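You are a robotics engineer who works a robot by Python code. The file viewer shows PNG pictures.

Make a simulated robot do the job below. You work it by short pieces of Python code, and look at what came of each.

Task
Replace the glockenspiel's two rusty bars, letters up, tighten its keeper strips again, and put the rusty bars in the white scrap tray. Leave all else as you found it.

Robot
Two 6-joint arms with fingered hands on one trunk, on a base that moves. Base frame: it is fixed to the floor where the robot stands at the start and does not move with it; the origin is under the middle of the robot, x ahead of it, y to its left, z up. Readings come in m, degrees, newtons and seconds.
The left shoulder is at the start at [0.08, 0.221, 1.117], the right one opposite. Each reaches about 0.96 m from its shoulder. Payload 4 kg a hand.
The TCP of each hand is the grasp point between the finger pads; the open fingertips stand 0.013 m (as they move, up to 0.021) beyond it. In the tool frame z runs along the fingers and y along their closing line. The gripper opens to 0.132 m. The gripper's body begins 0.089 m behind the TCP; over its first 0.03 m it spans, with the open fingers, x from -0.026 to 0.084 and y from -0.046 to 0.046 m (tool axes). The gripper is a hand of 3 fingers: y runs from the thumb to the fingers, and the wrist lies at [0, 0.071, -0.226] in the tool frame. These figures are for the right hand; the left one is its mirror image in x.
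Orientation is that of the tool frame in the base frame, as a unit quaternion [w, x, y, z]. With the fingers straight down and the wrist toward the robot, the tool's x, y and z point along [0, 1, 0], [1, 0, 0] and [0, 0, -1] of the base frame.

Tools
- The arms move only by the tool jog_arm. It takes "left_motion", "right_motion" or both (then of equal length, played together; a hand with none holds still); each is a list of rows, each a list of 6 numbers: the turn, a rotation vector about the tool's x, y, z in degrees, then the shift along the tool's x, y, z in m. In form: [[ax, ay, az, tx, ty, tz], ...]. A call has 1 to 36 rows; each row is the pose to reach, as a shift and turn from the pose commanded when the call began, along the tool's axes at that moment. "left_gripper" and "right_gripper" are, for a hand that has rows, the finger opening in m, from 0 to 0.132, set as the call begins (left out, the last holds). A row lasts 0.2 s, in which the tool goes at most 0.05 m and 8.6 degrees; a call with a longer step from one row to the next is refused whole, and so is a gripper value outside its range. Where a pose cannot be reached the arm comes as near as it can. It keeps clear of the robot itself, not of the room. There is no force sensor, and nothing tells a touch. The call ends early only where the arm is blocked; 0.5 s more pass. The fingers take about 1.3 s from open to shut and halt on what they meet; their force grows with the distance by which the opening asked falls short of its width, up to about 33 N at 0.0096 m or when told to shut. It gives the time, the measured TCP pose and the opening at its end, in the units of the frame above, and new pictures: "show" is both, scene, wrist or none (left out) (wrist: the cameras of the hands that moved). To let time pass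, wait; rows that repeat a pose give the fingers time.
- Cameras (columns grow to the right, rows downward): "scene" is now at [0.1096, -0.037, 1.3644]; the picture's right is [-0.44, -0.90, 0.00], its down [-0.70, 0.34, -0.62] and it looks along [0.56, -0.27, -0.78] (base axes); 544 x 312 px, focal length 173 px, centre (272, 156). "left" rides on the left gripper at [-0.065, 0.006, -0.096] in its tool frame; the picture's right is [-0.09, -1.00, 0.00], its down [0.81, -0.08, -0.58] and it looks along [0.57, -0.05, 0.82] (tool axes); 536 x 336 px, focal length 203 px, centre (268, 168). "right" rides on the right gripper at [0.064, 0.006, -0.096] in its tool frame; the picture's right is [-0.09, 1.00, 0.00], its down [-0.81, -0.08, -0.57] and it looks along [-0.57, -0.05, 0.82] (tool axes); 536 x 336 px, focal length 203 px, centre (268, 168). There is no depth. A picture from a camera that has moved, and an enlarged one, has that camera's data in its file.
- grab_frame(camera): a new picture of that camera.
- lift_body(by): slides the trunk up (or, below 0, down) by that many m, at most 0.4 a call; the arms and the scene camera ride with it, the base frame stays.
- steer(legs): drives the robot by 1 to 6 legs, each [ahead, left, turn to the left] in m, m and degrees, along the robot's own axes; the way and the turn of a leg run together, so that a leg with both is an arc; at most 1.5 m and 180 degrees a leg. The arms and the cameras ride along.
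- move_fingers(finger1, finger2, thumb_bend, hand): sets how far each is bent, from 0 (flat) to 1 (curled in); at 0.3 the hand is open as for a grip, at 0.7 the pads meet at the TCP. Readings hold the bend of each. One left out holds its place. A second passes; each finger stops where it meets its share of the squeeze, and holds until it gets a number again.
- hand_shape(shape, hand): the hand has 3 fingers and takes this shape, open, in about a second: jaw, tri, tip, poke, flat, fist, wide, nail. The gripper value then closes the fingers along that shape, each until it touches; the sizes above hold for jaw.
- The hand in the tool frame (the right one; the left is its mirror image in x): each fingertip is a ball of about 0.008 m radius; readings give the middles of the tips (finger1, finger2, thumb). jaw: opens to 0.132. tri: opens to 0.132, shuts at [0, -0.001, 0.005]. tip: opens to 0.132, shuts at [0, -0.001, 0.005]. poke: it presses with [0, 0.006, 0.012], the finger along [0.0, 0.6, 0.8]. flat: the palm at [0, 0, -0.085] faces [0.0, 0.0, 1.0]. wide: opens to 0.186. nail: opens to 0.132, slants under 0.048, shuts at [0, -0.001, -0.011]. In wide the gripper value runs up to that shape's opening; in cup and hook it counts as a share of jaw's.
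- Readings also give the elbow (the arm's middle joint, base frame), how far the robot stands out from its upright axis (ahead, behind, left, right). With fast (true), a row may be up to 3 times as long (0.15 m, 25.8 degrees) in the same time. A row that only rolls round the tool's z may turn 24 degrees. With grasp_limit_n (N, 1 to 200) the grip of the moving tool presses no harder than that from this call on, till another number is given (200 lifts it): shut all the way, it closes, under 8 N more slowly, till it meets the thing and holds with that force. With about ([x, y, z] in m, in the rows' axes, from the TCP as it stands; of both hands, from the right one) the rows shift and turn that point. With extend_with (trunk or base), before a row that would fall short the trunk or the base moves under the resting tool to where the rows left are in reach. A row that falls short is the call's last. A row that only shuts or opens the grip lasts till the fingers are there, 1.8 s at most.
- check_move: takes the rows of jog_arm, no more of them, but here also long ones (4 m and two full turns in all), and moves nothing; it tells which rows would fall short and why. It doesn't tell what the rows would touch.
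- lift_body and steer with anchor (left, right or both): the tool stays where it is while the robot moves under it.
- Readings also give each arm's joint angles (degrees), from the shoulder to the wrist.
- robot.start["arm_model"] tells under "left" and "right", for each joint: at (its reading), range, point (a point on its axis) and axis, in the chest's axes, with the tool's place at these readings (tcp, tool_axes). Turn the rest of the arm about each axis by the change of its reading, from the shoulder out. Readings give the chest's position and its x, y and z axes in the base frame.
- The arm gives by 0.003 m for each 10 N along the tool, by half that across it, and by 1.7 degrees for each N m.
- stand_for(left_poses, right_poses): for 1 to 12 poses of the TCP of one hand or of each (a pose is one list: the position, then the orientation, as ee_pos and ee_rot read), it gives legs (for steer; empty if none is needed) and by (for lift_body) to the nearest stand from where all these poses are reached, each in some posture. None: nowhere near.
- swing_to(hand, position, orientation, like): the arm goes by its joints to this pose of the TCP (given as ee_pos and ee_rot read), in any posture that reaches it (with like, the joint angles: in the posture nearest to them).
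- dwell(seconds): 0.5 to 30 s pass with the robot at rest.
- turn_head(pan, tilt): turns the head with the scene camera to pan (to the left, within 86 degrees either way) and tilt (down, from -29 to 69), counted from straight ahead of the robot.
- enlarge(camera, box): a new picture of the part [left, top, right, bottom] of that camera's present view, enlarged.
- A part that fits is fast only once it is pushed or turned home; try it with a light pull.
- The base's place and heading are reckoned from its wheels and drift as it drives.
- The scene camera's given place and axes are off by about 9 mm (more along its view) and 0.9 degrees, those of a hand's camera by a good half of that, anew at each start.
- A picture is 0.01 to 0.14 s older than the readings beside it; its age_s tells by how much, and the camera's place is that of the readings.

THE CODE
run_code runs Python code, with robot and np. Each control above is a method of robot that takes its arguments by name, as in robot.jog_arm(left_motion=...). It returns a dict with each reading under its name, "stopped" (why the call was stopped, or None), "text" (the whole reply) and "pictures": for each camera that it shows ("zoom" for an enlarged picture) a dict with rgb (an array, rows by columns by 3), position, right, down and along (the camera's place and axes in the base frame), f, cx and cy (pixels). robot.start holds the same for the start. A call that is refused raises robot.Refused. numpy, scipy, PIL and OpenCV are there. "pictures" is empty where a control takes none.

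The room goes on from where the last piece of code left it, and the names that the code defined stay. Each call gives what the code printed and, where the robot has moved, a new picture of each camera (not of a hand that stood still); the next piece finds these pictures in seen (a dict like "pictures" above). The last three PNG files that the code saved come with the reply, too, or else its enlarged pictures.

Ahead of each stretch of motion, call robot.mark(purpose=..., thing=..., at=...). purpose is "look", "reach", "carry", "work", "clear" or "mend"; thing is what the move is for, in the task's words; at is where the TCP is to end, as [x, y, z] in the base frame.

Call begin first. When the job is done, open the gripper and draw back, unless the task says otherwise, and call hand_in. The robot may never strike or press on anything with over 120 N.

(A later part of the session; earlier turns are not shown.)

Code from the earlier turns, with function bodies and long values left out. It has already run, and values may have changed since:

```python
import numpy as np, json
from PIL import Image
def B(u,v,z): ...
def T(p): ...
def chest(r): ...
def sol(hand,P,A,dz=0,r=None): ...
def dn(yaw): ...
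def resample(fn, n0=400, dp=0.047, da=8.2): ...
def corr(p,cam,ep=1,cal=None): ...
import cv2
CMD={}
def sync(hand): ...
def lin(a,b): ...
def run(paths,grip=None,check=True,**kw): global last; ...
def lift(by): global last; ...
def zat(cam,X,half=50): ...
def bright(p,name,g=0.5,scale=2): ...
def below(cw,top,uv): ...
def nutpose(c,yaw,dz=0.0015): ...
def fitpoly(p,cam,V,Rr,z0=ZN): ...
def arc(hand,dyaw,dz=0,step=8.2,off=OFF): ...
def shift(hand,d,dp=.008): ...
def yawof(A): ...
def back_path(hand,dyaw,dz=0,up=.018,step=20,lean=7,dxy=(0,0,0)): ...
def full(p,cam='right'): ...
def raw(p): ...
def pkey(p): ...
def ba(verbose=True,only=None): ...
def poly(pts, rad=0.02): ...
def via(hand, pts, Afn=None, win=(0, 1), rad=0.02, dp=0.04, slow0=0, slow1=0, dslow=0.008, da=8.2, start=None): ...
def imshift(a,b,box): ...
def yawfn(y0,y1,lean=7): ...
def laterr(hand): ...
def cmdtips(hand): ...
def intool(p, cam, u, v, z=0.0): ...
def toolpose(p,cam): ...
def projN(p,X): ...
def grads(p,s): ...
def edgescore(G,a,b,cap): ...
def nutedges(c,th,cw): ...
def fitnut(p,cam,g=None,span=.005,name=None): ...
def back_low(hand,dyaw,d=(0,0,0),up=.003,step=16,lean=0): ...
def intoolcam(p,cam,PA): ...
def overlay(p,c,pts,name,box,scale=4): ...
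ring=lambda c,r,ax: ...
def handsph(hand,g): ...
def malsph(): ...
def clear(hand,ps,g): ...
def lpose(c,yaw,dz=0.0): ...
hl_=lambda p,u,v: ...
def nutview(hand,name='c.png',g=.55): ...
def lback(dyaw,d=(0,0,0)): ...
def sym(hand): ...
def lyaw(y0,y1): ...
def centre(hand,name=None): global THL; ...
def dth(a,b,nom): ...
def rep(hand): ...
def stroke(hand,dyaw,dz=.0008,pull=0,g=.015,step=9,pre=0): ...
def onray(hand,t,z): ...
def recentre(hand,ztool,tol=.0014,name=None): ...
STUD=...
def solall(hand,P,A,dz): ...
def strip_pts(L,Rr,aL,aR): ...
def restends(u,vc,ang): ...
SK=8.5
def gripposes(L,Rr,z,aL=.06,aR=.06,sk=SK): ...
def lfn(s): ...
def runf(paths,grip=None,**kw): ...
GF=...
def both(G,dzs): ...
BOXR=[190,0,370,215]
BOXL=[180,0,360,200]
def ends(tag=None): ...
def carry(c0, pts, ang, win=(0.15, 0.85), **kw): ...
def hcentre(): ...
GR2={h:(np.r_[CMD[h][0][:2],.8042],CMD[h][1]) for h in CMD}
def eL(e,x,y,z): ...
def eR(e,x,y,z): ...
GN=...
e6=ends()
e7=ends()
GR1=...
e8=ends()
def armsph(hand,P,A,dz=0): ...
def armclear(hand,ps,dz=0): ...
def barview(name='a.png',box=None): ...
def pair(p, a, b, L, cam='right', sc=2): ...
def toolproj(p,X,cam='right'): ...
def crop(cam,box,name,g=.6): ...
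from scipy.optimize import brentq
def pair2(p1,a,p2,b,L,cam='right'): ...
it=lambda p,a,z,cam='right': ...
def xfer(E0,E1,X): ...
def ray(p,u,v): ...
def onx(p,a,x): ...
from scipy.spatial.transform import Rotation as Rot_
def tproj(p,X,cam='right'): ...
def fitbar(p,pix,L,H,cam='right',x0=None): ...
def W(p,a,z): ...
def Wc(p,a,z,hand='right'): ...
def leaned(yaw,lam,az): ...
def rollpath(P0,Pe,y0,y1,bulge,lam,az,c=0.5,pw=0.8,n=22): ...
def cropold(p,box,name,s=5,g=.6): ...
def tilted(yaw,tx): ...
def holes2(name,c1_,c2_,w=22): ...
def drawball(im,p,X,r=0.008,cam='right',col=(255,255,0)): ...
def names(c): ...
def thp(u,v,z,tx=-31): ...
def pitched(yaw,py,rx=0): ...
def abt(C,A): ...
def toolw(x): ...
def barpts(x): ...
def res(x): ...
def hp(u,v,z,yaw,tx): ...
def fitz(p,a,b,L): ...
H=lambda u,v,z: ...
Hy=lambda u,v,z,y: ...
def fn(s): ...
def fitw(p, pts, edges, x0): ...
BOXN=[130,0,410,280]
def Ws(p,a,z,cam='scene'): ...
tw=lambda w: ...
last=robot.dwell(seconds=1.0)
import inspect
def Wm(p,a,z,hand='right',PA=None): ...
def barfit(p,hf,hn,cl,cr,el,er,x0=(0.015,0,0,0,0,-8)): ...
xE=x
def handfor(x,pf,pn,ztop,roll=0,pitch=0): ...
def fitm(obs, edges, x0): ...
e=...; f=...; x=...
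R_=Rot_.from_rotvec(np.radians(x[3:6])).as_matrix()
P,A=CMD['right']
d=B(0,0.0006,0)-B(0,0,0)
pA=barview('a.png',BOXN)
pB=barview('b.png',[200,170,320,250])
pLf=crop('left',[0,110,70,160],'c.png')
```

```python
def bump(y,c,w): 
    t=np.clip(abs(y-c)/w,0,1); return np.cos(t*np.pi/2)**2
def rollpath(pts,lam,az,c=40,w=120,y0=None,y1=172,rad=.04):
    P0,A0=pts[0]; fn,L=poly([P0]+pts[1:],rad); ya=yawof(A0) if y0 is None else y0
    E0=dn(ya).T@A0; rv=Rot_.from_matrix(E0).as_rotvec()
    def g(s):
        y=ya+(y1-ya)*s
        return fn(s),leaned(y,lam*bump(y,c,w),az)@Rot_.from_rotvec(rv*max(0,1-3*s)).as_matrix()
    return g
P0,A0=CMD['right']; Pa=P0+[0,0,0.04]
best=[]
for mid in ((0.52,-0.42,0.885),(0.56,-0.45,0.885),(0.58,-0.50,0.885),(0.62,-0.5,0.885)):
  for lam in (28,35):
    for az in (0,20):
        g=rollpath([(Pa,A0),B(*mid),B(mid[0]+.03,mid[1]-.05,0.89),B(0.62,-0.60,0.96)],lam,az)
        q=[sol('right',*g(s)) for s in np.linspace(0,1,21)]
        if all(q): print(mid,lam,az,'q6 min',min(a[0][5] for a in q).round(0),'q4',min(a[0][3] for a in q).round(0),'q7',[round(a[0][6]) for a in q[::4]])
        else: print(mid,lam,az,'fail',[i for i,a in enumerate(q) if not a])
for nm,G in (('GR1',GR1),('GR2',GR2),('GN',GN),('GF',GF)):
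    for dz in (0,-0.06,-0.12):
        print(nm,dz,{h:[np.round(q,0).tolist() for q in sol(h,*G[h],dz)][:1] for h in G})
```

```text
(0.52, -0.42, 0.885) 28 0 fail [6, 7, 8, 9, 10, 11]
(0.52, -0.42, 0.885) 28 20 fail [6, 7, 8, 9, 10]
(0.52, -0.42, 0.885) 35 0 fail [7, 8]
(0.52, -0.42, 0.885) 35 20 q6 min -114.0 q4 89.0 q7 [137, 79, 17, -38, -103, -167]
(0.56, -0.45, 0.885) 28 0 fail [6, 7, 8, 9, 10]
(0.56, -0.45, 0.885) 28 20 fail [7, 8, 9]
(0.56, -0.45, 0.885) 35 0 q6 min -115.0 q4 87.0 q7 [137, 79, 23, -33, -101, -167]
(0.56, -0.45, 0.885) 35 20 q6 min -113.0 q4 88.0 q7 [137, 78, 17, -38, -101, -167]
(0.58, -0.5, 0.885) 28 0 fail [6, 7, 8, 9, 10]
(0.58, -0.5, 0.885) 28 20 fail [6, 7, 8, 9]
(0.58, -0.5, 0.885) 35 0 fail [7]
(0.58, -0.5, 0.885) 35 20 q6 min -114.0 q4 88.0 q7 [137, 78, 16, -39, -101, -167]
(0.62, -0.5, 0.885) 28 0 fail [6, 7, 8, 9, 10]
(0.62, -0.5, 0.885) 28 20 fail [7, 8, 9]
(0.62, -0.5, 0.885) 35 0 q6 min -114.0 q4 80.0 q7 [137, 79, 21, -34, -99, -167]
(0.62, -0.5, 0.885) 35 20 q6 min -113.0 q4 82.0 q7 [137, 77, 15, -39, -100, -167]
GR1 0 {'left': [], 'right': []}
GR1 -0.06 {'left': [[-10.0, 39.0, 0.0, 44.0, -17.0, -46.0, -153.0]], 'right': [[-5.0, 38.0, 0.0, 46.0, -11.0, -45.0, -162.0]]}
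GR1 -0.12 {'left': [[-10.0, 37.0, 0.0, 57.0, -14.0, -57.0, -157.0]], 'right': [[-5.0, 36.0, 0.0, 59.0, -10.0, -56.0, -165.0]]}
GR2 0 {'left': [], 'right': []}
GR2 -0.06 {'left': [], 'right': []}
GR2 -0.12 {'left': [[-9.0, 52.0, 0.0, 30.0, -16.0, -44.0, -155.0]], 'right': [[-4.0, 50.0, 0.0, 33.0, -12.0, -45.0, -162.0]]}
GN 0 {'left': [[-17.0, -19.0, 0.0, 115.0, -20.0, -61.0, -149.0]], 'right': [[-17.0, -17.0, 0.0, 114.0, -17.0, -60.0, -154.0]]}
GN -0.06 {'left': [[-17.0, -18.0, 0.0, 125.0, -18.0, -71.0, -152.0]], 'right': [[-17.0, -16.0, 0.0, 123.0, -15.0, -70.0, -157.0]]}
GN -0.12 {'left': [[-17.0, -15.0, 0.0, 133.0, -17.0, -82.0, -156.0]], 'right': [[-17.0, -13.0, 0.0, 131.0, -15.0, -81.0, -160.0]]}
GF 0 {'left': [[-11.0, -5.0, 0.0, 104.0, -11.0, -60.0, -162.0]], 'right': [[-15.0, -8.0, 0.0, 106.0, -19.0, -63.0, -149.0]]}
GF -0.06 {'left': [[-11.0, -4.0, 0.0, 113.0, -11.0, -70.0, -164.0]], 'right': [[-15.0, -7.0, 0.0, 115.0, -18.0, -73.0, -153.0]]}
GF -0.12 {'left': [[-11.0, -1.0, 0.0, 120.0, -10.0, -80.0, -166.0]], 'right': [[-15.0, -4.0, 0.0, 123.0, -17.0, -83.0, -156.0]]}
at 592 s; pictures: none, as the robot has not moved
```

```python
for c in (5,20):
  for az in (10,25,40):
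    mid=(0.58,-0.47,0.885)
    g=rollpath([(Pa,A0),B(*mid),B(mid[0]+.03,mid[1]-.05,0.89),B(0.66,-0.60,0.96)],36,az,c=c,w=130)
    q=[sol('right',*g(s)) for s in np.linspace(0,1,41)]
    if all(q): print(c,az,'q6 min',min(a[0][5] for a in q).round(0),'q4',min(a[0][3] for a in q).round(0),'q5',min(a[0][4] for a in q).round(0),max(a[0][4] for a in q).round(0))
    else: print(c,az,'fail',[i for i,a in enumerate(q) if not a])
PL0,AL0=CMD['left']; print(T(PL0),yawof(AL0))
psl=via('left',[B(0.63,-0.16,1.08),B(0.66,-0.2895,1.02),B(0.66,-0.2895,0.96)],GR1['left'][1],win=(.1,.9),rad=.05)
print(len(psl),armclear('left',psl,0),clear('left',psl,0.028))
print([np.round(sol('left',*p)[0],0).tolist() for p in psl])
for dz in (-0.04,-0.08,-0.12): print(armclear('left',[(psl[-1][0]+[0,0,dz],psl[-1][1])],dz))
print(armclear('left',[(GR1['left'][0]+[0,0,.03],GR1['left'][1]),GR1['left']],-.12))
```

```text
5 10 q6 min -113.0 q4 80.0 q5 -41.0 31.0
5 25 q6 min -112.0 q4 80.0 q5 -40.0 37.0
5 40 q6 min -112.0 q4 80.0 q5 -39.0 43.0
20 10 q6 min -109.0 q4 84.0 q5 -42.0 34.0
20 25 q6 min -107.0 q4 85.0 q5 -39.0 37.0
20 40 q6 min -109.0 q4 85.0 q5 -37.0 41.0
[ 0.56 -0.03  1.08] -148.43329603385902
9 [0.1477 0.1367 0.1265 0.121  0.1183 0.1183 0.1205 0.12   0.1155] [0.093  0.0907 0.0971 0.1081 0.1211 0.138  0.1603 0.1683 0.1548]
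[[16.0, 6.0, 0.0, 126.0, -5.0, -75.0, -164.0], [11.0, 9.0, 0.0, 123.0, -8.0, -78.0, -163.0], [6.0, 13.0, 0.0, 120.0, -10.0, -80.0, -163.0], [1.0, 15.0, 0.0, 116.0, -12.0, -82.0, -162.0], [-3.0, 17.0, 0.0, 111.0, -13.0, -82.0, -162.0], [-7.0, 19.0, 0.0, 106.0, -14.0, -82.0, -161.0], [-10.0, 21.0, 0.0, 101.0, -14.0, -82.0, -160.0], [-12.0, 22.0, 0.0, 95.0, -14.0, -79.0, -161.0], [-12.0, 21.0, 0.0, 90.0, -14.0, -73.0, -160.0]]
[0.0912]
[0.0739]
[0.0638]
[0.0468 0.0458]
at 592 s; pictures: none, as the robot has not moved
```

```python
PR_,AR_=GR1['right']; PL_,AL_=GR1['left']
up=np.array([0,0,0.955-0.8037])
g=rollpath([(Pa,A0),B(0.58,-0.47,0.885),B(0.63,-0.53,0.89),PR_+up],35,25,c=20,w=130,y1=yawof(AR_))
psr=[(P0+[0,0,0.012],A0),(P0+[0,0,0.028],A0)]+resample(g,dp=.04,da=15)
n=len(psr)
fn,L_=poly([PL0,B(0.63,-0.16,1.08),B(0.72,-0.2895,1.02),PL_+up],.05); gl=lin((PL0,AL0),(PL0,AL_))
sm=lambda t:t*t*(3-2*t)
psl=[(PL0,AL0)]*4+[(fn(sm(t)),gl(sm(t))[1]) for t in np.linspace(0,1,n-4+1)[1:]]
print(n,armclear('left',psl,0).min(),clear('left',psl,.028).min(),min(np.linalg.norm(a[0]-b[0]) for a,b in zip(psl,psr)))
print([round(sol('right',*p)[0][5]) for p in psr])
robot.mark(purpose='reach',thing='near keeper strip on the rest',at=PR_.tolist())
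r=runf({'right':psr,'left':psl},{'right':0.028,'left':0.028},grasp_limit_n=200)
z0=last['chest position'][2]
last=robot.lift_body(by=-0.12); print(last['stopped'],last['chest position'],last['chest position'][2]-z0)
for h in CMD: CMD[h]=(CMD[h][0]+[0,0,-0.12],CMD[h][1]); rep(h)
e1=ends('a.png')
```

```text
21 0.11195467221840925 0.09133473604087422 0.28680805258647424
[-70, -72, -79, -86, -92, -98, -103, -106, -107, -108, -108, -107, -105, -102, -98, -93, -87, -80, -73, -66, -61]
refused: row 3 steps farther than a row can; nothing moved
r [ 0.7652 -0.599   0.9542] yaw 172 err [ 1.4  1.5 -0.8] g 0.0273 
l [ 0.7622 -0.2904  0.9579] yaw -171 err [ 0.6 -0.8  2.9] g 0.029 
None [0.0982, -0.4082, 1.3162] -0.12030000000000007
l [ 0.762  -0.2896  0.8386] yaw -171 err [ 0.4 -0.1  3.6] g 0.029 
r [ 0.7657 -0.5977  0.8351] yaw 172 err [1.9 2.7 0.1] g 0.0273
at 600 s; pictures: scene, right, left, a.png
```

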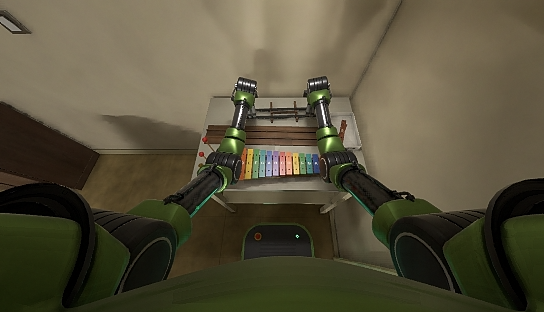

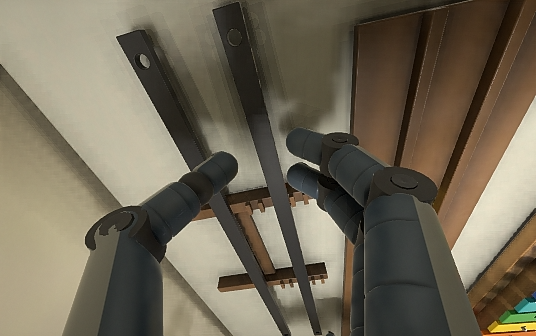

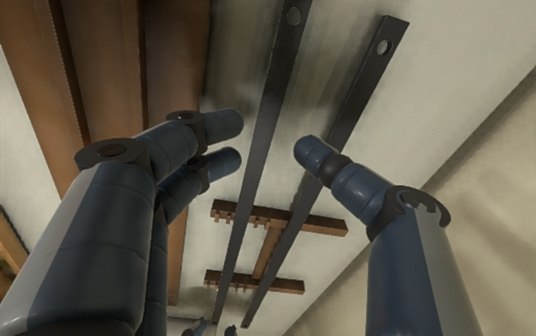

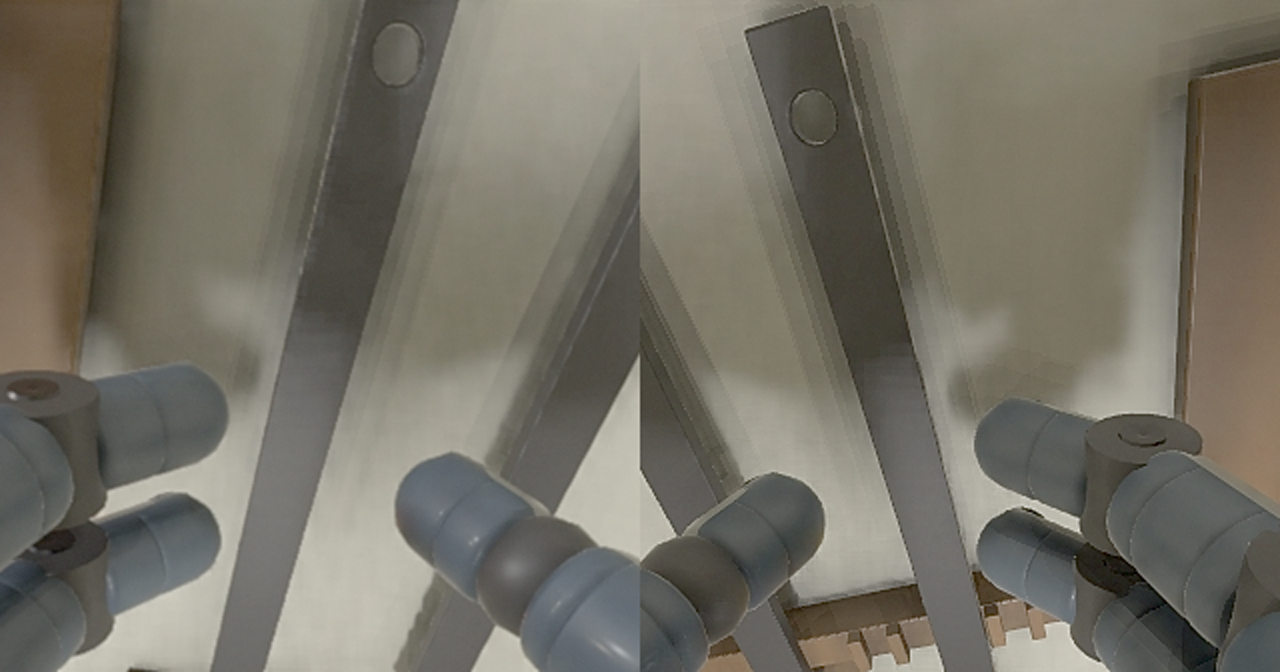

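```python
def cL(e,x,y,z): return Wc(e[0],(x+220+.5,y+.5),z,'left')
def cR(e,x,y,z): return Wc(e[1],(x-640+220+.5,y+.5),z,'right')
for z in (0.7985,0.8015):
    print('meas',T(eL(e1,398,54,z)),T(eR(e1,814,117,z)))
    print('cmd ',cL(e1,398,54,z),cR(e1,814,117,z))
    a,b,c,d=cL(e1,364,0,z),cL(e1,214,672,z),cL(e1,460,0,z),cL(e1,265,672,z)
    w=lambda a,b,c: abs(np.cross((b-a)[:2],(c-a)[:2]))/np.linalg.norm((b-a)[:2])
    print(' left edges',a,b,c,d,w(a,b,c),w(a,b,d))
    a,b,c,d=cR(e1,746,32,z),cR(e1,941,672,z),cR(e1,828,7,z),cR(e1,988,672,z)
    print(' right edges',a,b,c,d,w(a,b,c),w(a,b,d))
print(STUD, np.linalg.norm(np.array(STUD['NL'][:2])-np.array(STUD['NR'][:2])))
```

```text
meas [ 0.7598 -0.2305  0.7985] [ 0.7653 -0.6595  0.7985]
cmd  [ 0.7592 -0.2301  0.7985] [ 0.7645 -0.6631  0.7985]
 left edges [ 0.7523 -0.2253  0.7985] [ 0.7541 -0.3661  0.7985] [ 0.7661 -0.2218  0.7985] [ 0.7671 -0.3628  0.7985] 0.01374813041421993 0.013057845424947652
 right edges [ 0.7715 -0.6766  0.7985] [ 0.7717 -0.5236  0.7985] [ 0.7576 -0.6766  0.7985] [ 0.7582 -0.5204  0.7985] 0.01386627421567299 0.013482599969549173
meas [ 0.7595 -0.2307  0.8015] [ 0.7648 -0.6595  0.8015]
cmd  [ 0.759  -0.2303  0.8015] [ 0.7641 -0.6631  0.8015]
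 left edges [ 0.7522 -0.2256  0.8015] [ 0.7539 -0.3631  0.8015] [ 0.7656 -0.2222  0.8015] [ 0.7666 -0.3599  0.8015] 0.01343135114021903 0.012756971439241666
 right edges [ 0.7709 -0.6763  0.8015] [ 0.7711 -0.5268  0.8015] [ 0.7574 -0.6763  0.8015] [ 0.7579 -0.5237  0.8015] 0.013545569882697832 0.013170769396840625
{'FL': array([ 0.5165, -0.1997]), 'NL': array([ 0.4185, -0.1975]), 'FR': array([ 0.482 , -0.6305]), 'NR': array([ 0.4342, -0.6292])} 0.4319853932715781
at 600 s; pictures: none, as the robot has not moved
```

```python
c=[k for k,v in globals().items() if isinstance(v,tuple) and len(v)==2 and isinstance(v[0],dict) and 'rgb' in v[0]]
for k in c:
    v=globals()[k]; print(k,[T(toolpose(p,h)[0]).round(4).tolist() for p,h in zip(v,('left','right'))])
for z in (0.7985,0.8015):
    print(np.linalg.norm(cR(e1,791,117,z)-cR(e1,837,117,z)),np.linalg.norm(cR(e1,811,88,z)-cR(e1,817,146,z)),np.linalg.norm(cL(e1,372,54,z)-cL(e1,424,54,z)),np.linalg.norm(cL(e1,400,21,z)-cL(e1,396,87,z)))
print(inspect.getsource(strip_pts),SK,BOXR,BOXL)
```

```text
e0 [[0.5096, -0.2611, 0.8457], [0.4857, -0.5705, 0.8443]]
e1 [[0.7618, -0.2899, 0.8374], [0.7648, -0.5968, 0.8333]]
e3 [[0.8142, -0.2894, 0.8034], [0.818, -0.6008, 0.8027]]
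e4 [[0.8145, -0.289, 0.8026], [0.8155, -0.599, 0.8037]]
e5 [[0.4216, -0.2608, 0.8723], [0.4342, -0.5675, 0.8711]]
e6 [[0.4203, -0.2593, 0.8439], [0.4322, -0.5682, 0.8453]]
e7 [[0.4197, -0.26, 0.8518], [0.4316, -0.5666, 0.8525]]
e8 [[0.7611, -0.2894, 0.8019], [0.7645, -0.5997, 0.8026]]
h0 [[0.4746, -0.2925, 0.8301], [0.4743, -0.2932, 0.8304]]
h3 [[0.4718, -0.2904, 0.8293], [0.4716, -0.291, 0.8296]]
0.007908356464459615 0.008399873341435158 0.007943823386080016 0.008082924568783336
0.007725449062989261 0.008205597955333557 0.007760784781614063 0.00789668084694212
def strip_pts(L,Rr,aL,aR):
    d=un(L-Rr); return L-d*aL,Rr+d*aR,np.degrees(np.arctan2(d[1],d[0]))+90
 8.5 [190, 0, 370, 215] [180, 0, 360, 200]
at 600 s; pictures: none, as the robot has not moved
```

```python
def showe(e,tag):
    im=np.hstack([e[0]['rgb'][:,110:430],e[1]['rgb'][:,110:430]]); Image.fromarray(cv2.resize((255*(im/255.)**.55).astype(np.uint8),None,fx=2,fy=2,interpolation=cv2.INTER_CUBIC)).save(tag)
showe(e8,'a.png'); showe(e6,'b.png'); showe(e7,'c.png')
```

```text
at 600 s; pictures: a.png, b.png, c.png
```

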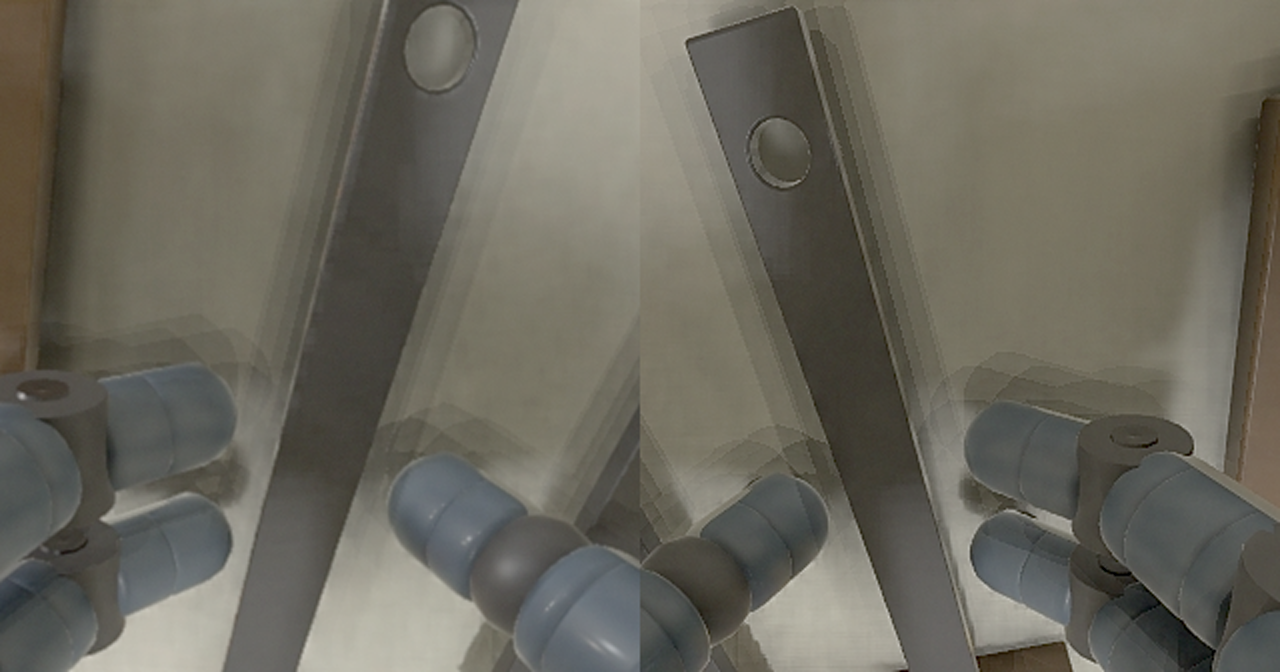

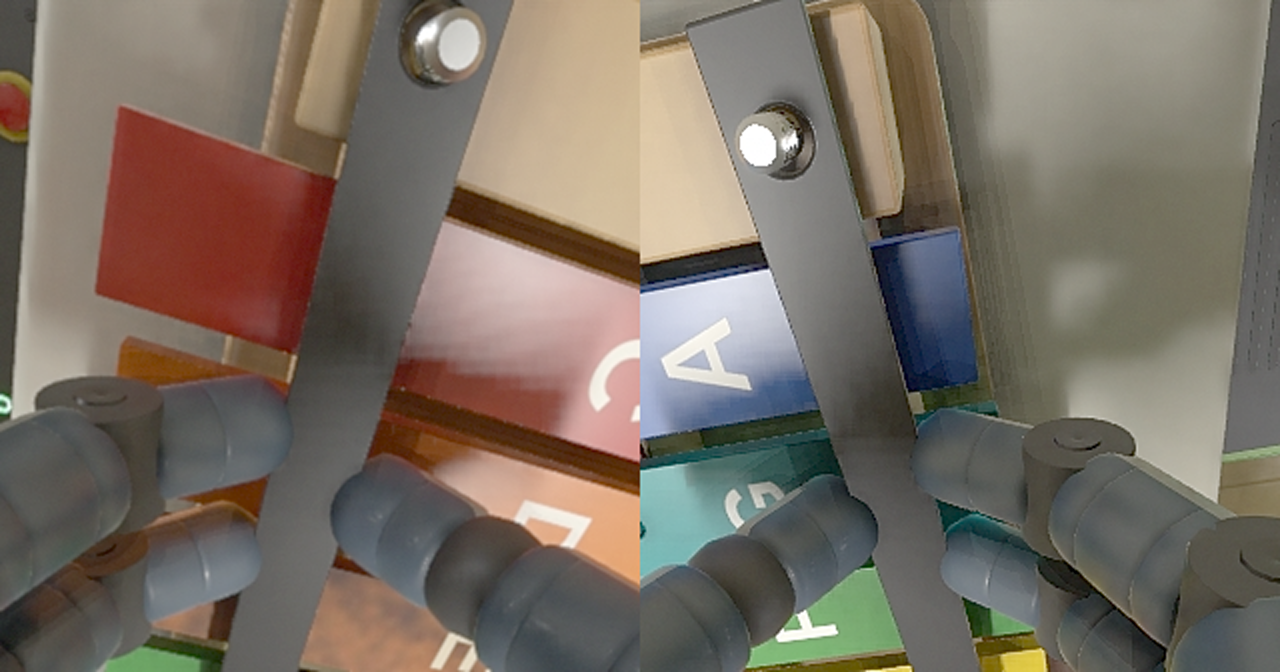

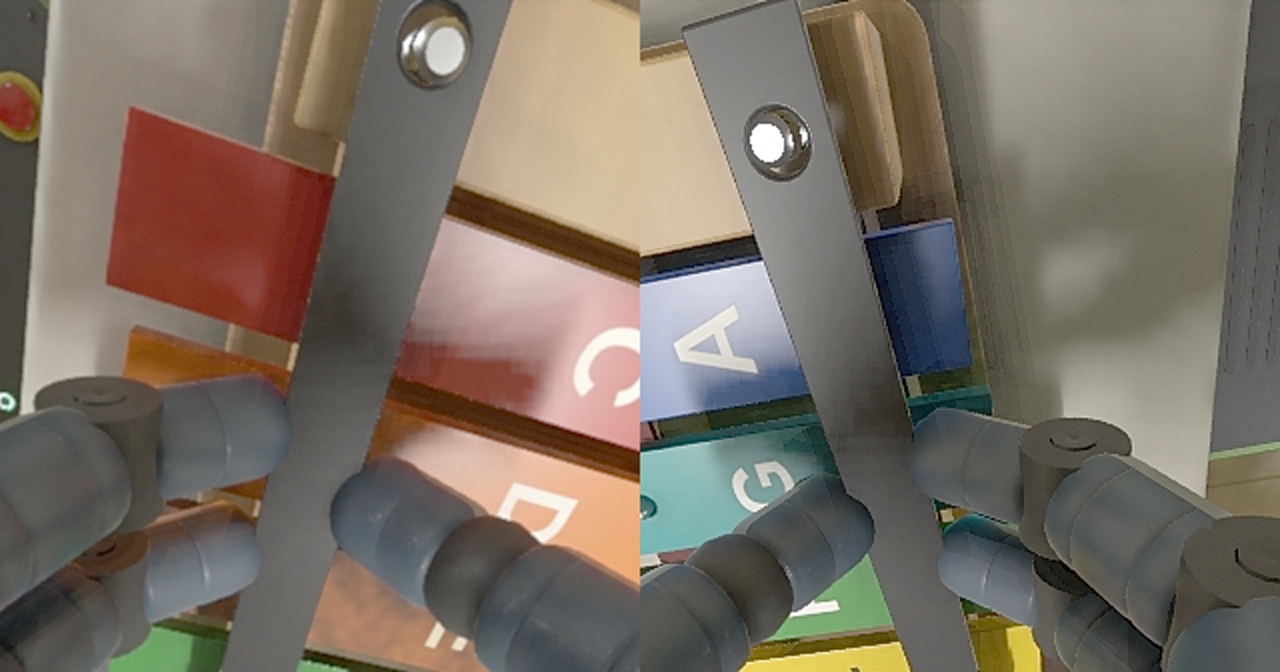

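```python
def tl(e,h,x,y,z): 
    return it(e[0],(x+220.5,y+.5),z,'left') if h=='left' else it(e[1],(x-640+220.5,y+.5),z,'right')
def wid(e,h,a,b,c,z):
    a,b,c=[tl(e,h,*q,z) for q in (a,b,c)]; return np.linalg.norm(np.cross(b-a,c-a))/np.linalg.norm(b-a)
D={'e6':(e6,{'left':((380,0),(223,672),(515,0),(442,43)),'right':((688,27),(830,440),(815,40),(780,140))}),
   'e7':(e7,{'left':((380,0),(222,672),(516,0),(434,44)),'right':((684,31),(826,440),(809,40),(777,142))}),
   'e8':(e8,{'left':((388,0),(226,672),(518,0),(440,48)),'right':((686,41),(909,672),(796,7),(779,152))}),
   'e1':(e1,{'left':((364,0),(214,672),(460,0),(398,54)),'right':((746,32),(941,672),(828,7),(814,117))})}
for k,(e,d) in D.items():
    for h,(a,b,c,hh) in d.items():
        z=brentq(lambda z:wid(e,h,a,b,c,z)-0.014,-0.03,0.08)
        print(k,h,'tool z of top %.4f'%z,'hole',tl(e,h,*hh,z))
```

```text
e6 left tool z of top 0.0006 hole [-0.0592 -0.008   0.0006]
e6 right tool z of top 0.0004 hole [ 0.0605 -0.0091  0.0004]
e7 left tool z of top -0.0001 hole [-0.059  -0.0071 -0.0001]
e7 right tool z of top 0.0009 hole [ 0.0603 -0.0096  0.0009]
e8 left tool z of top 0.0043 hole [-0.0589 -0.0085  0.0043]
e8 right tool z of top 0.0031 hole [ 0.0591 -0.01    0.0031]
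e1 left tool z of top 0.0389 hole [-0.0591 -0.0072  0.0389]
e1 right tool z of top 0.0378 hole [ 0.0619 -0.0096  0.0378]
at 600 s; pictures: none, as the robot has not moved
```

```python
G={'left':(CMD['left'][0]+[0,0,-0.0376],CMD['left'][1]),'right':(CMD['right'][0]+[0,0,-0.0366],CMD['right'][1])}
r=run(both(G,[0.02,0.008,0.0]))
ea=ends('a.png')
r=run(both(G,[0.0]),{'left':0.007,'right':0.007})
print(last['left_fingertips'],last['right_fingertips'])
eb=ends('b.png')
```

```text
l [ 0.7627 -0.29    0.8002] yaw -171 err [ 1.1 -0.4  2.8] g 0.029 
r [ 0.7654 -0.5975  0.7989] yaw 172 err [1.6 3.  0.5] g 0.0273 
l [ 0.7621 -0.2893  0.8007] yaw -171 err [0.5 0.2 3.3] g 0.0158 
r [ 0.7657 -0.5975  0.799 ] yaw 172 err [1.9 2.9 0.6] g 0.0071 
[[-0.0126, 0.0113, 0.0048], [0.0119, 0.0141, 0.0047], [-0.0002, -0.0122, 0.0015]] [[0.012, 0.0118, 0.0044], [-0.0119, 0.0117, 0.0049], [0.0004, -0.0135, 0.0042]]
at 603 s; pictures: scene, right, left, a.png, b.png
```

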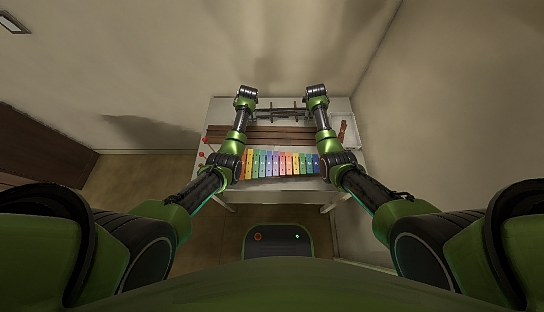

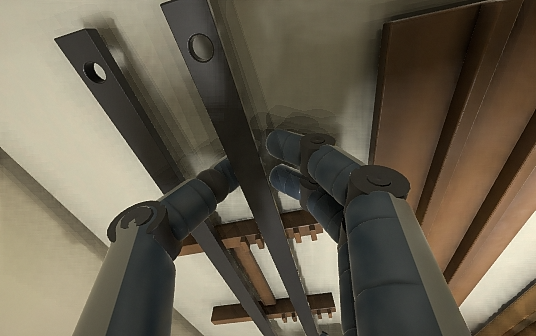

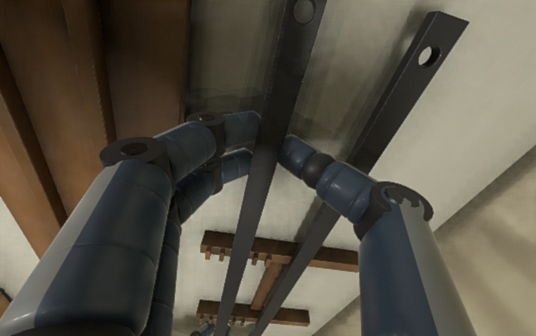

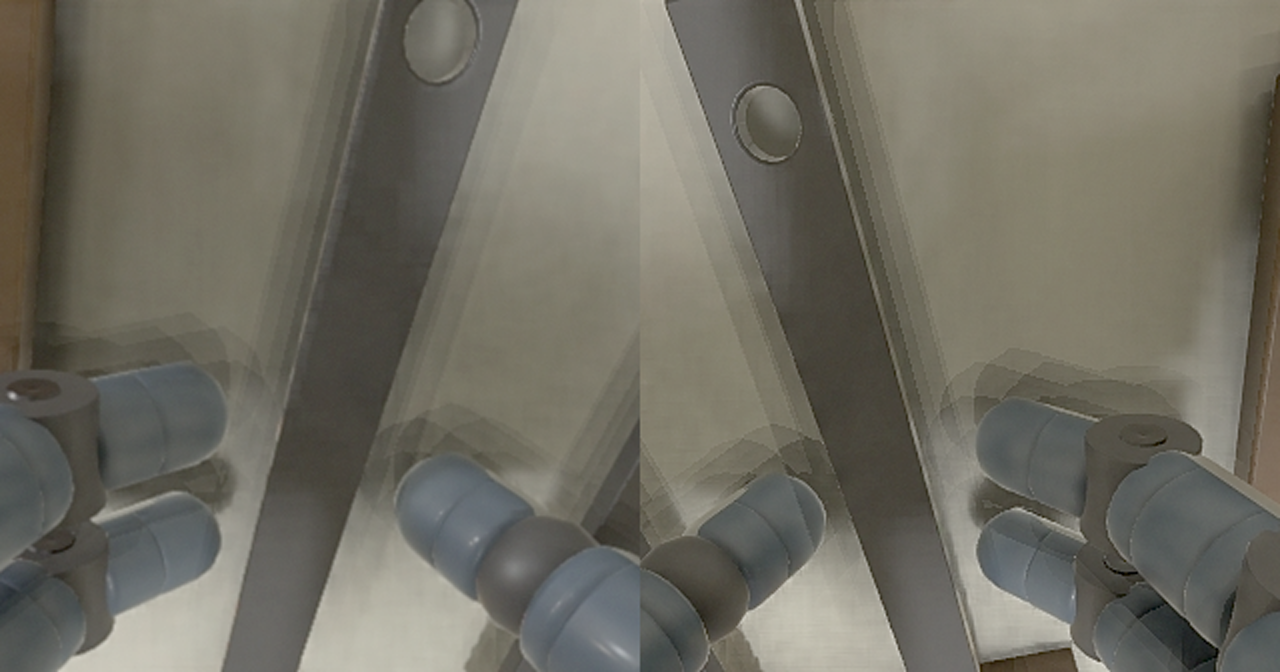

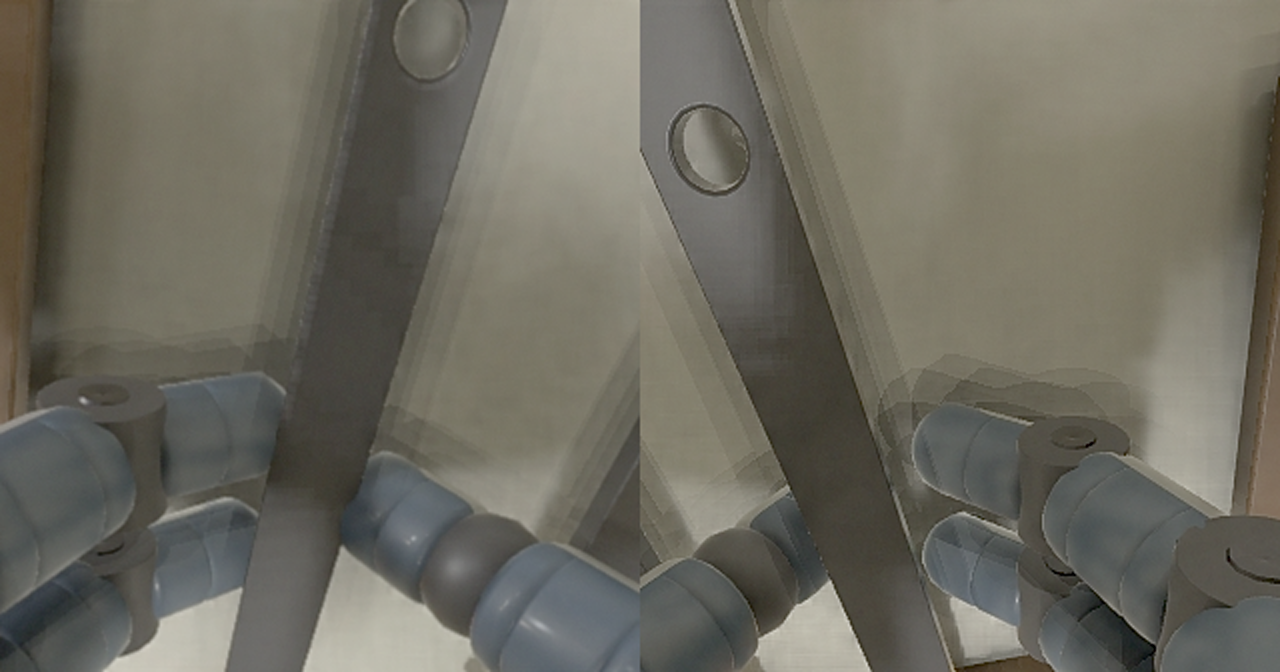

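```python
for k,(e,d) in {'ea':(ea,{'left':((386,0),(222,672),(520,0),(442,38)),'right':((665,0),(906,672),(796,0),(767,123))})}.items():
    for h,(a,b,c,hh) in d.items():
        z=brentq(lambda z:wid(e,h,a,b,c,z)-0.014,-0.03,0.08)
        print(k,h,'tool z of top %.4f'%z,'hole',tl(e,h,*hh,z))
robot.mark(purpose='mend',thing='near keeper strip on the rest',at=(G['right'][0]+[0,0,.004]).tolist())
r=run(both(G,[0.0]),{'left':0.028,'right':0.028})
G={'left':(G['left'][0]+[0,0,0.002],G['left'][1]),'right':(G['right'][0]+[0,0,0.0035],G['right'][1])}
r=run(both(G,[0.0]))
ea=ends('a.png')
```

```text
ea left tool z of top 0.0015 hole [-0.0597 -0.0081  0.0015]
ea right tool z of top -0.0031 hole [ 0.0625 -0.0096 -0.0031]
l [ 0.7621 -0.2893  0.8009] yaw -171 err [0.5 0.2 3.5] g 0.028 
r [ 0.7656 -0.5976  0.799 ] yaw 172 err [1.7 2.9 0.6] g 0.0271 
l [ 0.7628 -0.2886  0.8016] yaw -171 err [1.2 0.9 2.2] g 0.0287 
r [ 0.7662 -0.5984  0.8019] yaw 172 err [2.4 2.  0. ] g 0.0271
at 605 s; pictures: scene, right, left, a.png
```

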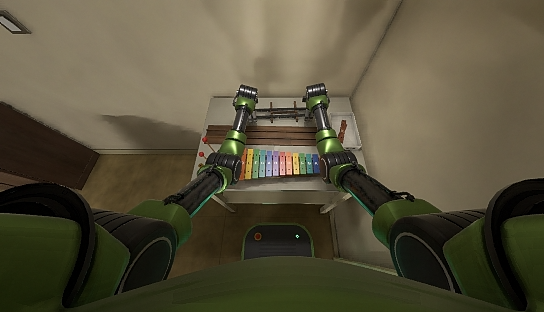

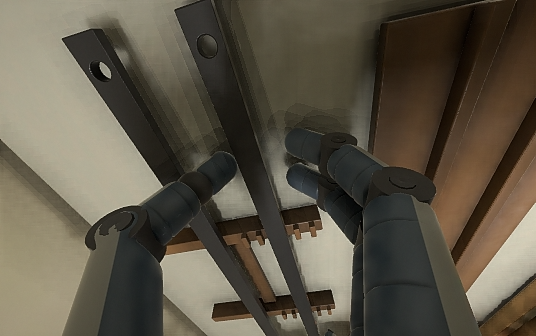

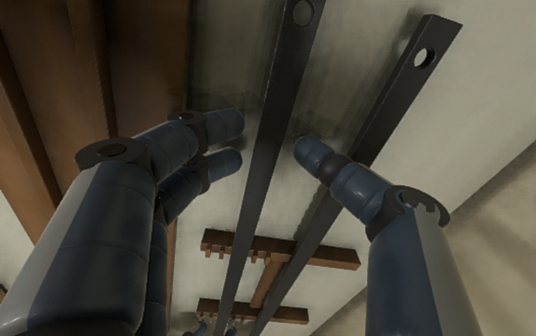

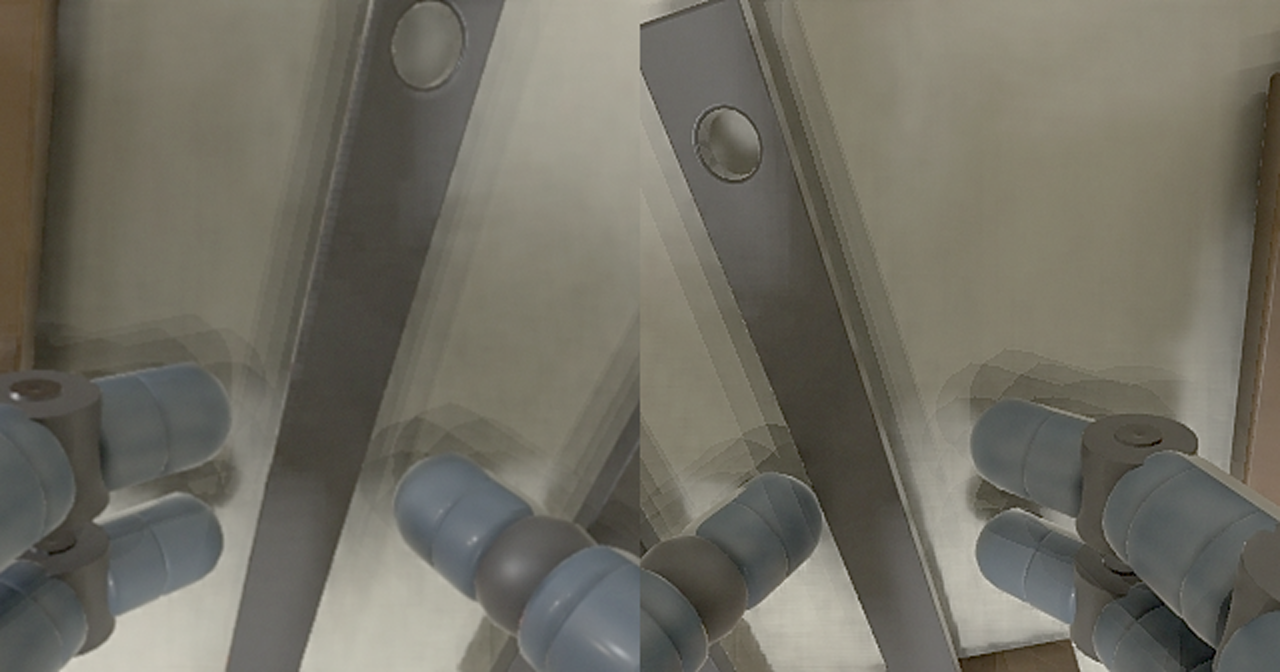

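```python
def stripin(e,d):
    out={}
    for h,(a,b,c,c2,hh) in d.items():
        zs=[brentq(lambda z:wid(e,h,a,b,cc,z)-0.014,-0.03,0.08) for cc in (c,c2)]
        z=zs[0]; m0=(tl(e,h,*a,z)+tl(e,h,*c,z))/2; m1=(tl(e,h,*b,z)+tl(e,h,*c2,z))/2
        y0=m0[1]+(m1[1]-m0[1])*(0-m0[0])/(m1[0]-m0[0])
        print(h,'tool z of top',np.round(zs,4),'hole',tl(e,h,*hh,z),'y at x=0: %.4f'%y0); out[h]=(z,y0,tl(e,h,*hh,z))
    return out
o=stripin(ea,{'left':((374,0),(227,672),(505,0),(300,672),(428,45)),'right':((640,68),(887,672),(741,0),(946,672),(727,144))})
o6=stripin(e6,{'left':((380,0),(223,672),(515,0),(302,672),(442,43)),'right':((688,27),(902,672),(815,40),(972,672),(780,140))})
```

```text
left tool z of top [0.0032 0.0035] hole [-0.059  -0.0069  0.0032] y at x=0: 0.0009
right tool z of top [-0.0011  0.0147] hole [ 0.0607 -0.0154 -0.0011] y at x=0: -0.0060
left tool z of top [ 0.0006 -0.0036] hole [-0.0592 -0.008   0.0006] y at x=0: 0.0011
right tool z of top [-0.     -0.0031] hole [ 0.0605 -0.009  -0.    ] y at x=0: -0.0010
at 605 s; pictures: none, as the robot has not moved
```

```python
du=lambda a,b,c:B(a,b,c)-B(0,0,0)
G={'left':(G['left'][0]+du(-0.0005,0,-0.0012),G['left'][1]),'right':(G['right'][0]+du(0.0052,0,0.0023),G['right'][1])}
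robot.mark(purpose='reach',thing='near keeper strip on the rest',at=G['right'][0].tolist())
r=run(both(G,[0.0]))
r=run(both(G,[0.0]),{'left':0.007,'right':0.007},grasp_limit_n=16)
print(last['left_fingertips'],last['right_fingertips'])
eb=ends('b.png')
```

```text
l [ 0.7627 -0.2888  0.8021] yaw -171 err [1.6 0.7 3.9] g 0.0287 
r [ 0.7715 -0.5981  0.8035] yaw 172 err [ 2.4  2.3 -0.7] g 0.0271 
l [ 0.7619 -0.2888  0.8001] yaw -171 err [0.8 0.7 1.9] g 0.0139 
r [ 0.7716 -0.5982  0.8038] yaw 172 err [ 2.5  2.3 -0.4] g 0.0125 
[[-0.0125, 0.0115, 0.0039], [0.0122, 0.0147, 0.0054], [0.0002, -0.013, 0.0031]] [[0.0116, 0.0135, 0.0041], [-0.0124, 0.016, 0.0047], [0.0002, -0.0119, 0.0027]]
at 607 s; pictures: scene, right, left, b.png
```

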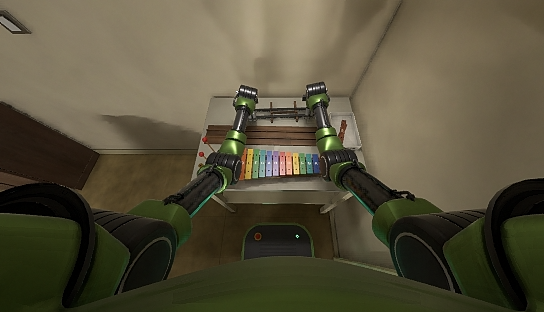

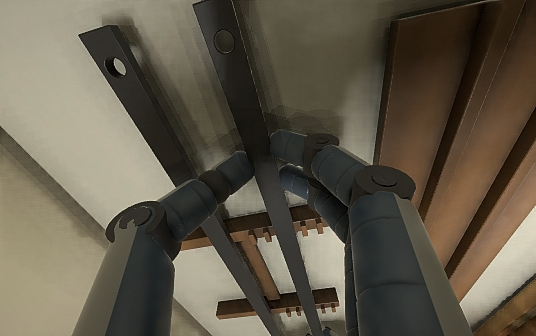

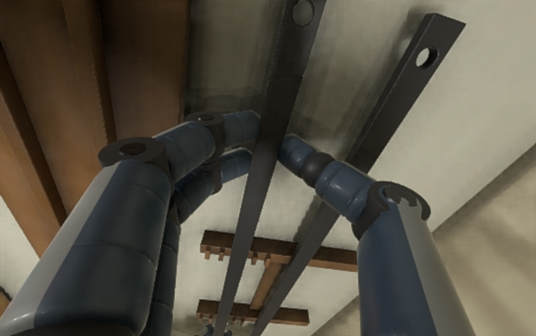

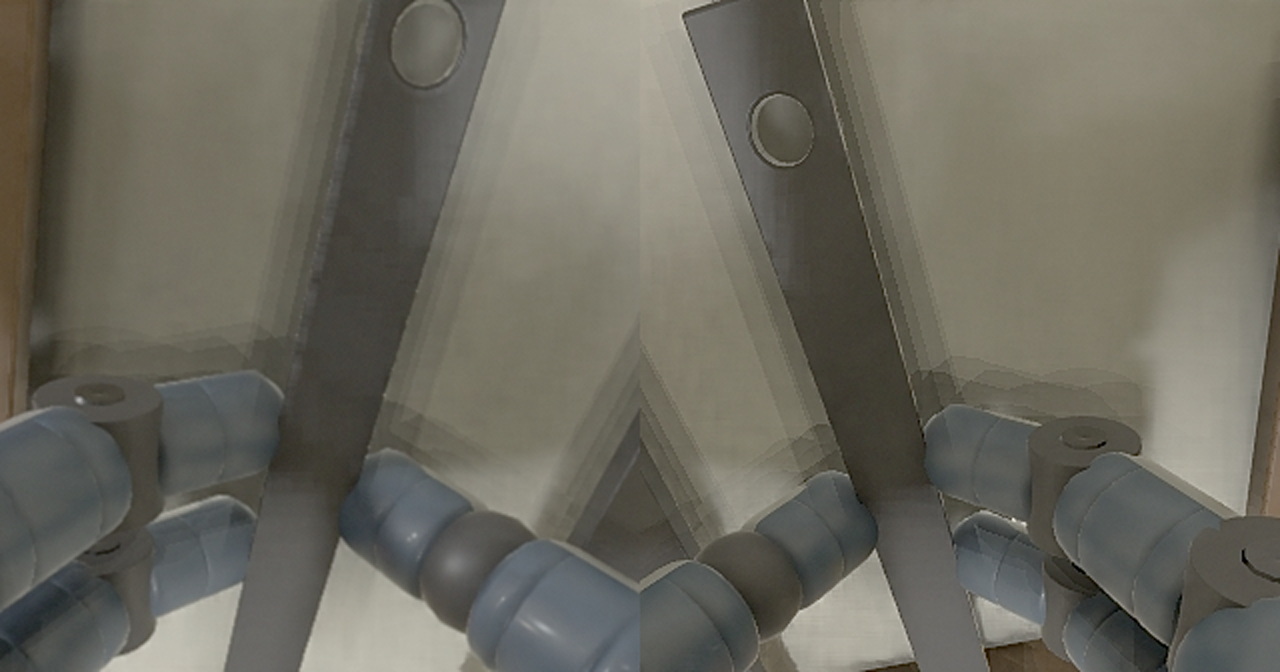

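```python
hl=T(CMD['left'][0]+CMD['left'][1]@tl(eb,'left',428,42,0.001)); hr=T(CMD['right'][0]+CMD['right'][1]@tl(eb,'right',782,130,0.001))
print(hl,hr,np.linalg.norm(hl-hr))
def togo(hl,hr,sl,sr):
    hd=lambda a,b:np.degrees(np.arctan2(*(a-b)[1::-1]))
    return B(*((hl+hr)/2)), hd(sl,sr)-hd(hl[:2],hr[:2]), (sl+sr)/2
c0,ang,cs=togo(hl,hr,STUD['NL'],STUD['NR']); print(ang,cs)
paths=carry(c0,[c0+[0,0,0.087],B(cs[0],cs[1],0.886),B(cs[0],cs[1],0.867)],ang,rad=.03,dp=.035,slow0=.004,slow1=.006,dslow=.008)
print(len(paths['left']),clear('left',paths['left'],.014).min(),armclear('left',paths['left']).min(),[T(paths[h][-1][0]) for h in paths])
robot.mark(purpose='carry',thing='near keeper strip',at=(paths['right'][-1][0]-[0,0,0.02]).tolist())
if clear('left',paths['left'],.014).min()>0.008:
    r=run(paths)
    ec=ends('a.png')
```

```text
[ 0.7583 -0.2301  0.7972] [ 0.7691 -0.6626  0.8032] 0.43271521737564306
0.6619087338093976 [ 0.4264 -0.4133]
15 0.024795244307283703 0.04555037433040422 [array([ 0.4219, -0.2566,  0.865 ]), array([ 0.4334, -0.5674,  0.871 ])]
l [ 0.4205 -0.2563  0.8674] yaw -170 err [-1.5  0.3  2.4] g 0.0137 
r [ 0.4351 -0.5652  0.8711] yaw 173 err [1.6 2.2 0.1] g 0.0125
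at 611 s; pictures: scene, right, left, a.png
```

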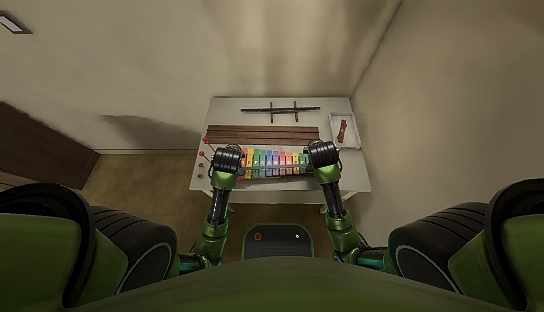

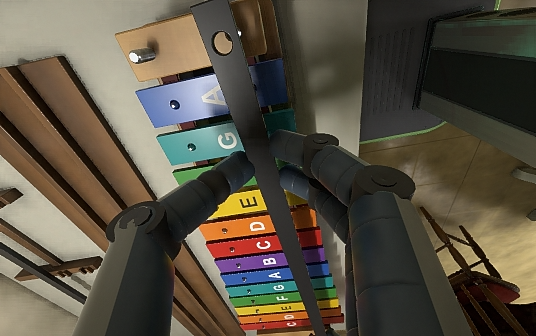

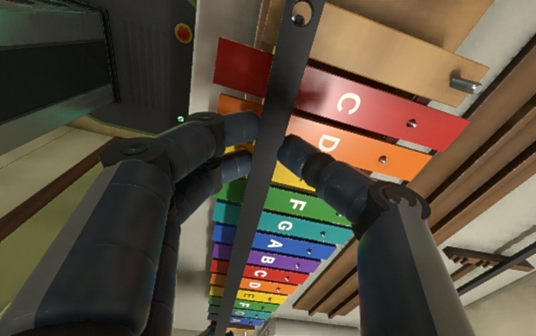

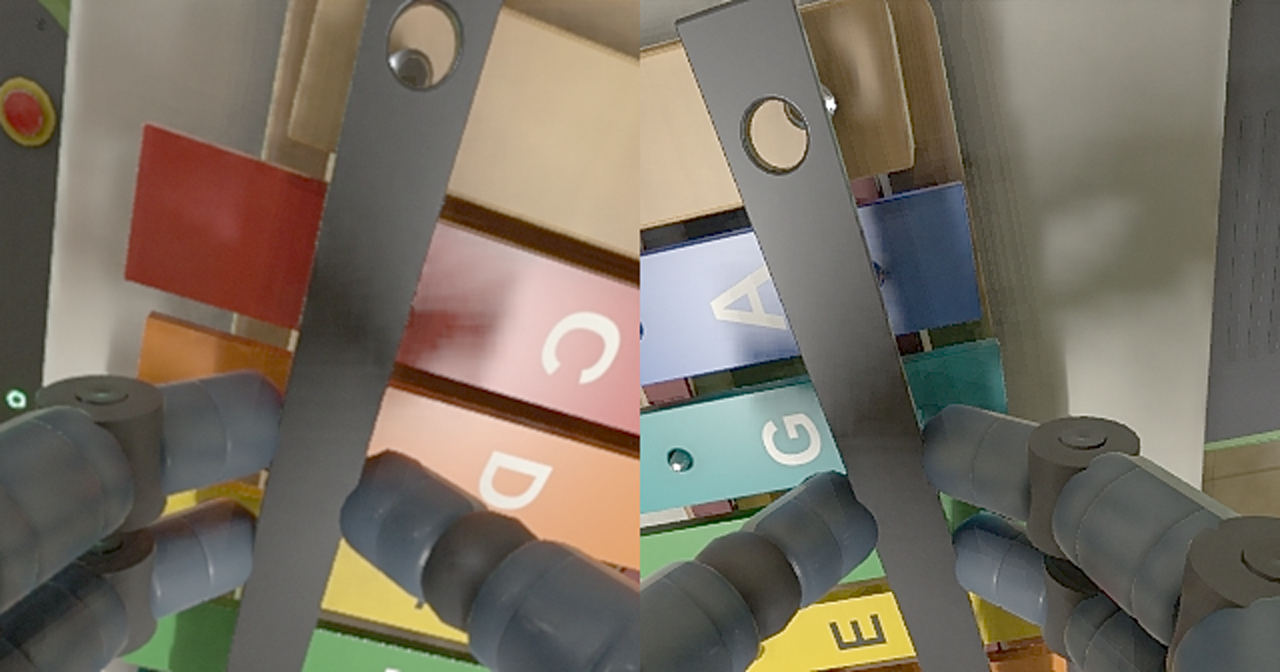

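```python
def zfit(fn,a,b,L=0.0245): return brentq(lambda z:np.linalg.norm(fn(*a,z)-fn(*b,z))-L,0.80,0.86)
L6=lambda x,y,z:T(eL(e6,x,y,z)); R6=lambda x,y,z:T(eR(e6,x,y,z))
Lc=lambda x,y,z:cL(ec,x,y,z); Rc=lambda x,y,z:cR(ec,x,y,z)
for nm,f6,fc,a6,b6,s6,ac,bc_,hc in (('left',L6,Lc,(119,105),(97,295),(459,43),(146,124),(126,278),(424,44)),('right',R6,Rc,(959,228),(977,384),(757,146),(961,182),(980,316),(775,134))):
    z6=zfit(f6,a6,b6); zc=zfit(fc,ac,bc_); print(nm,'bar top z',z6,zc)
    for za,zb in ((z6,zc),(0.8335,0.8335-(0.0024 if nm=='left' else 0))):
        off=f6(*s6,za+0.0205)-(f6(*a6,za)+f6(*b6,za))/2; st=(fc(*ac,zb)+fc(*bc_,zb))/2+off
        print('  stud',st,'hole',fc(*hc,CMD[nm][0][2]-0.0005))
print(Lc(403,70,0.852),Rc(812,106,0.854))
pa=crop('left',[285,0,325,35],'a.png'); pb=crop('right',[205,20,255,60],'b.png')
```

```text
left bar top z 0.8316461029330182 0.8276569915857236
  stud [ 0.4191 -0.2002  0.8482] hole [ 0.4181 -0.1975  0.8645]
  stud [ 0.419  -0.2001  0.8516] hole [ 0.4181 -0.1975  0.8645]
right bar top z 0.8366472835417765 0.8341273996142377
  stud [ 0.4327 -0.631   0.8546] hole [ 0.4351 -0.6293  0.8705]
  stud [ 0.4335 -0.6317  0.854 ] hole [ 0.4351 -0.6293  0.8705]
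[ 0.4179 -0.1998  0.852 ] [ 0.432  -0.6314  0.854 ]
at 611 s; pictures: a.png, b.png
```

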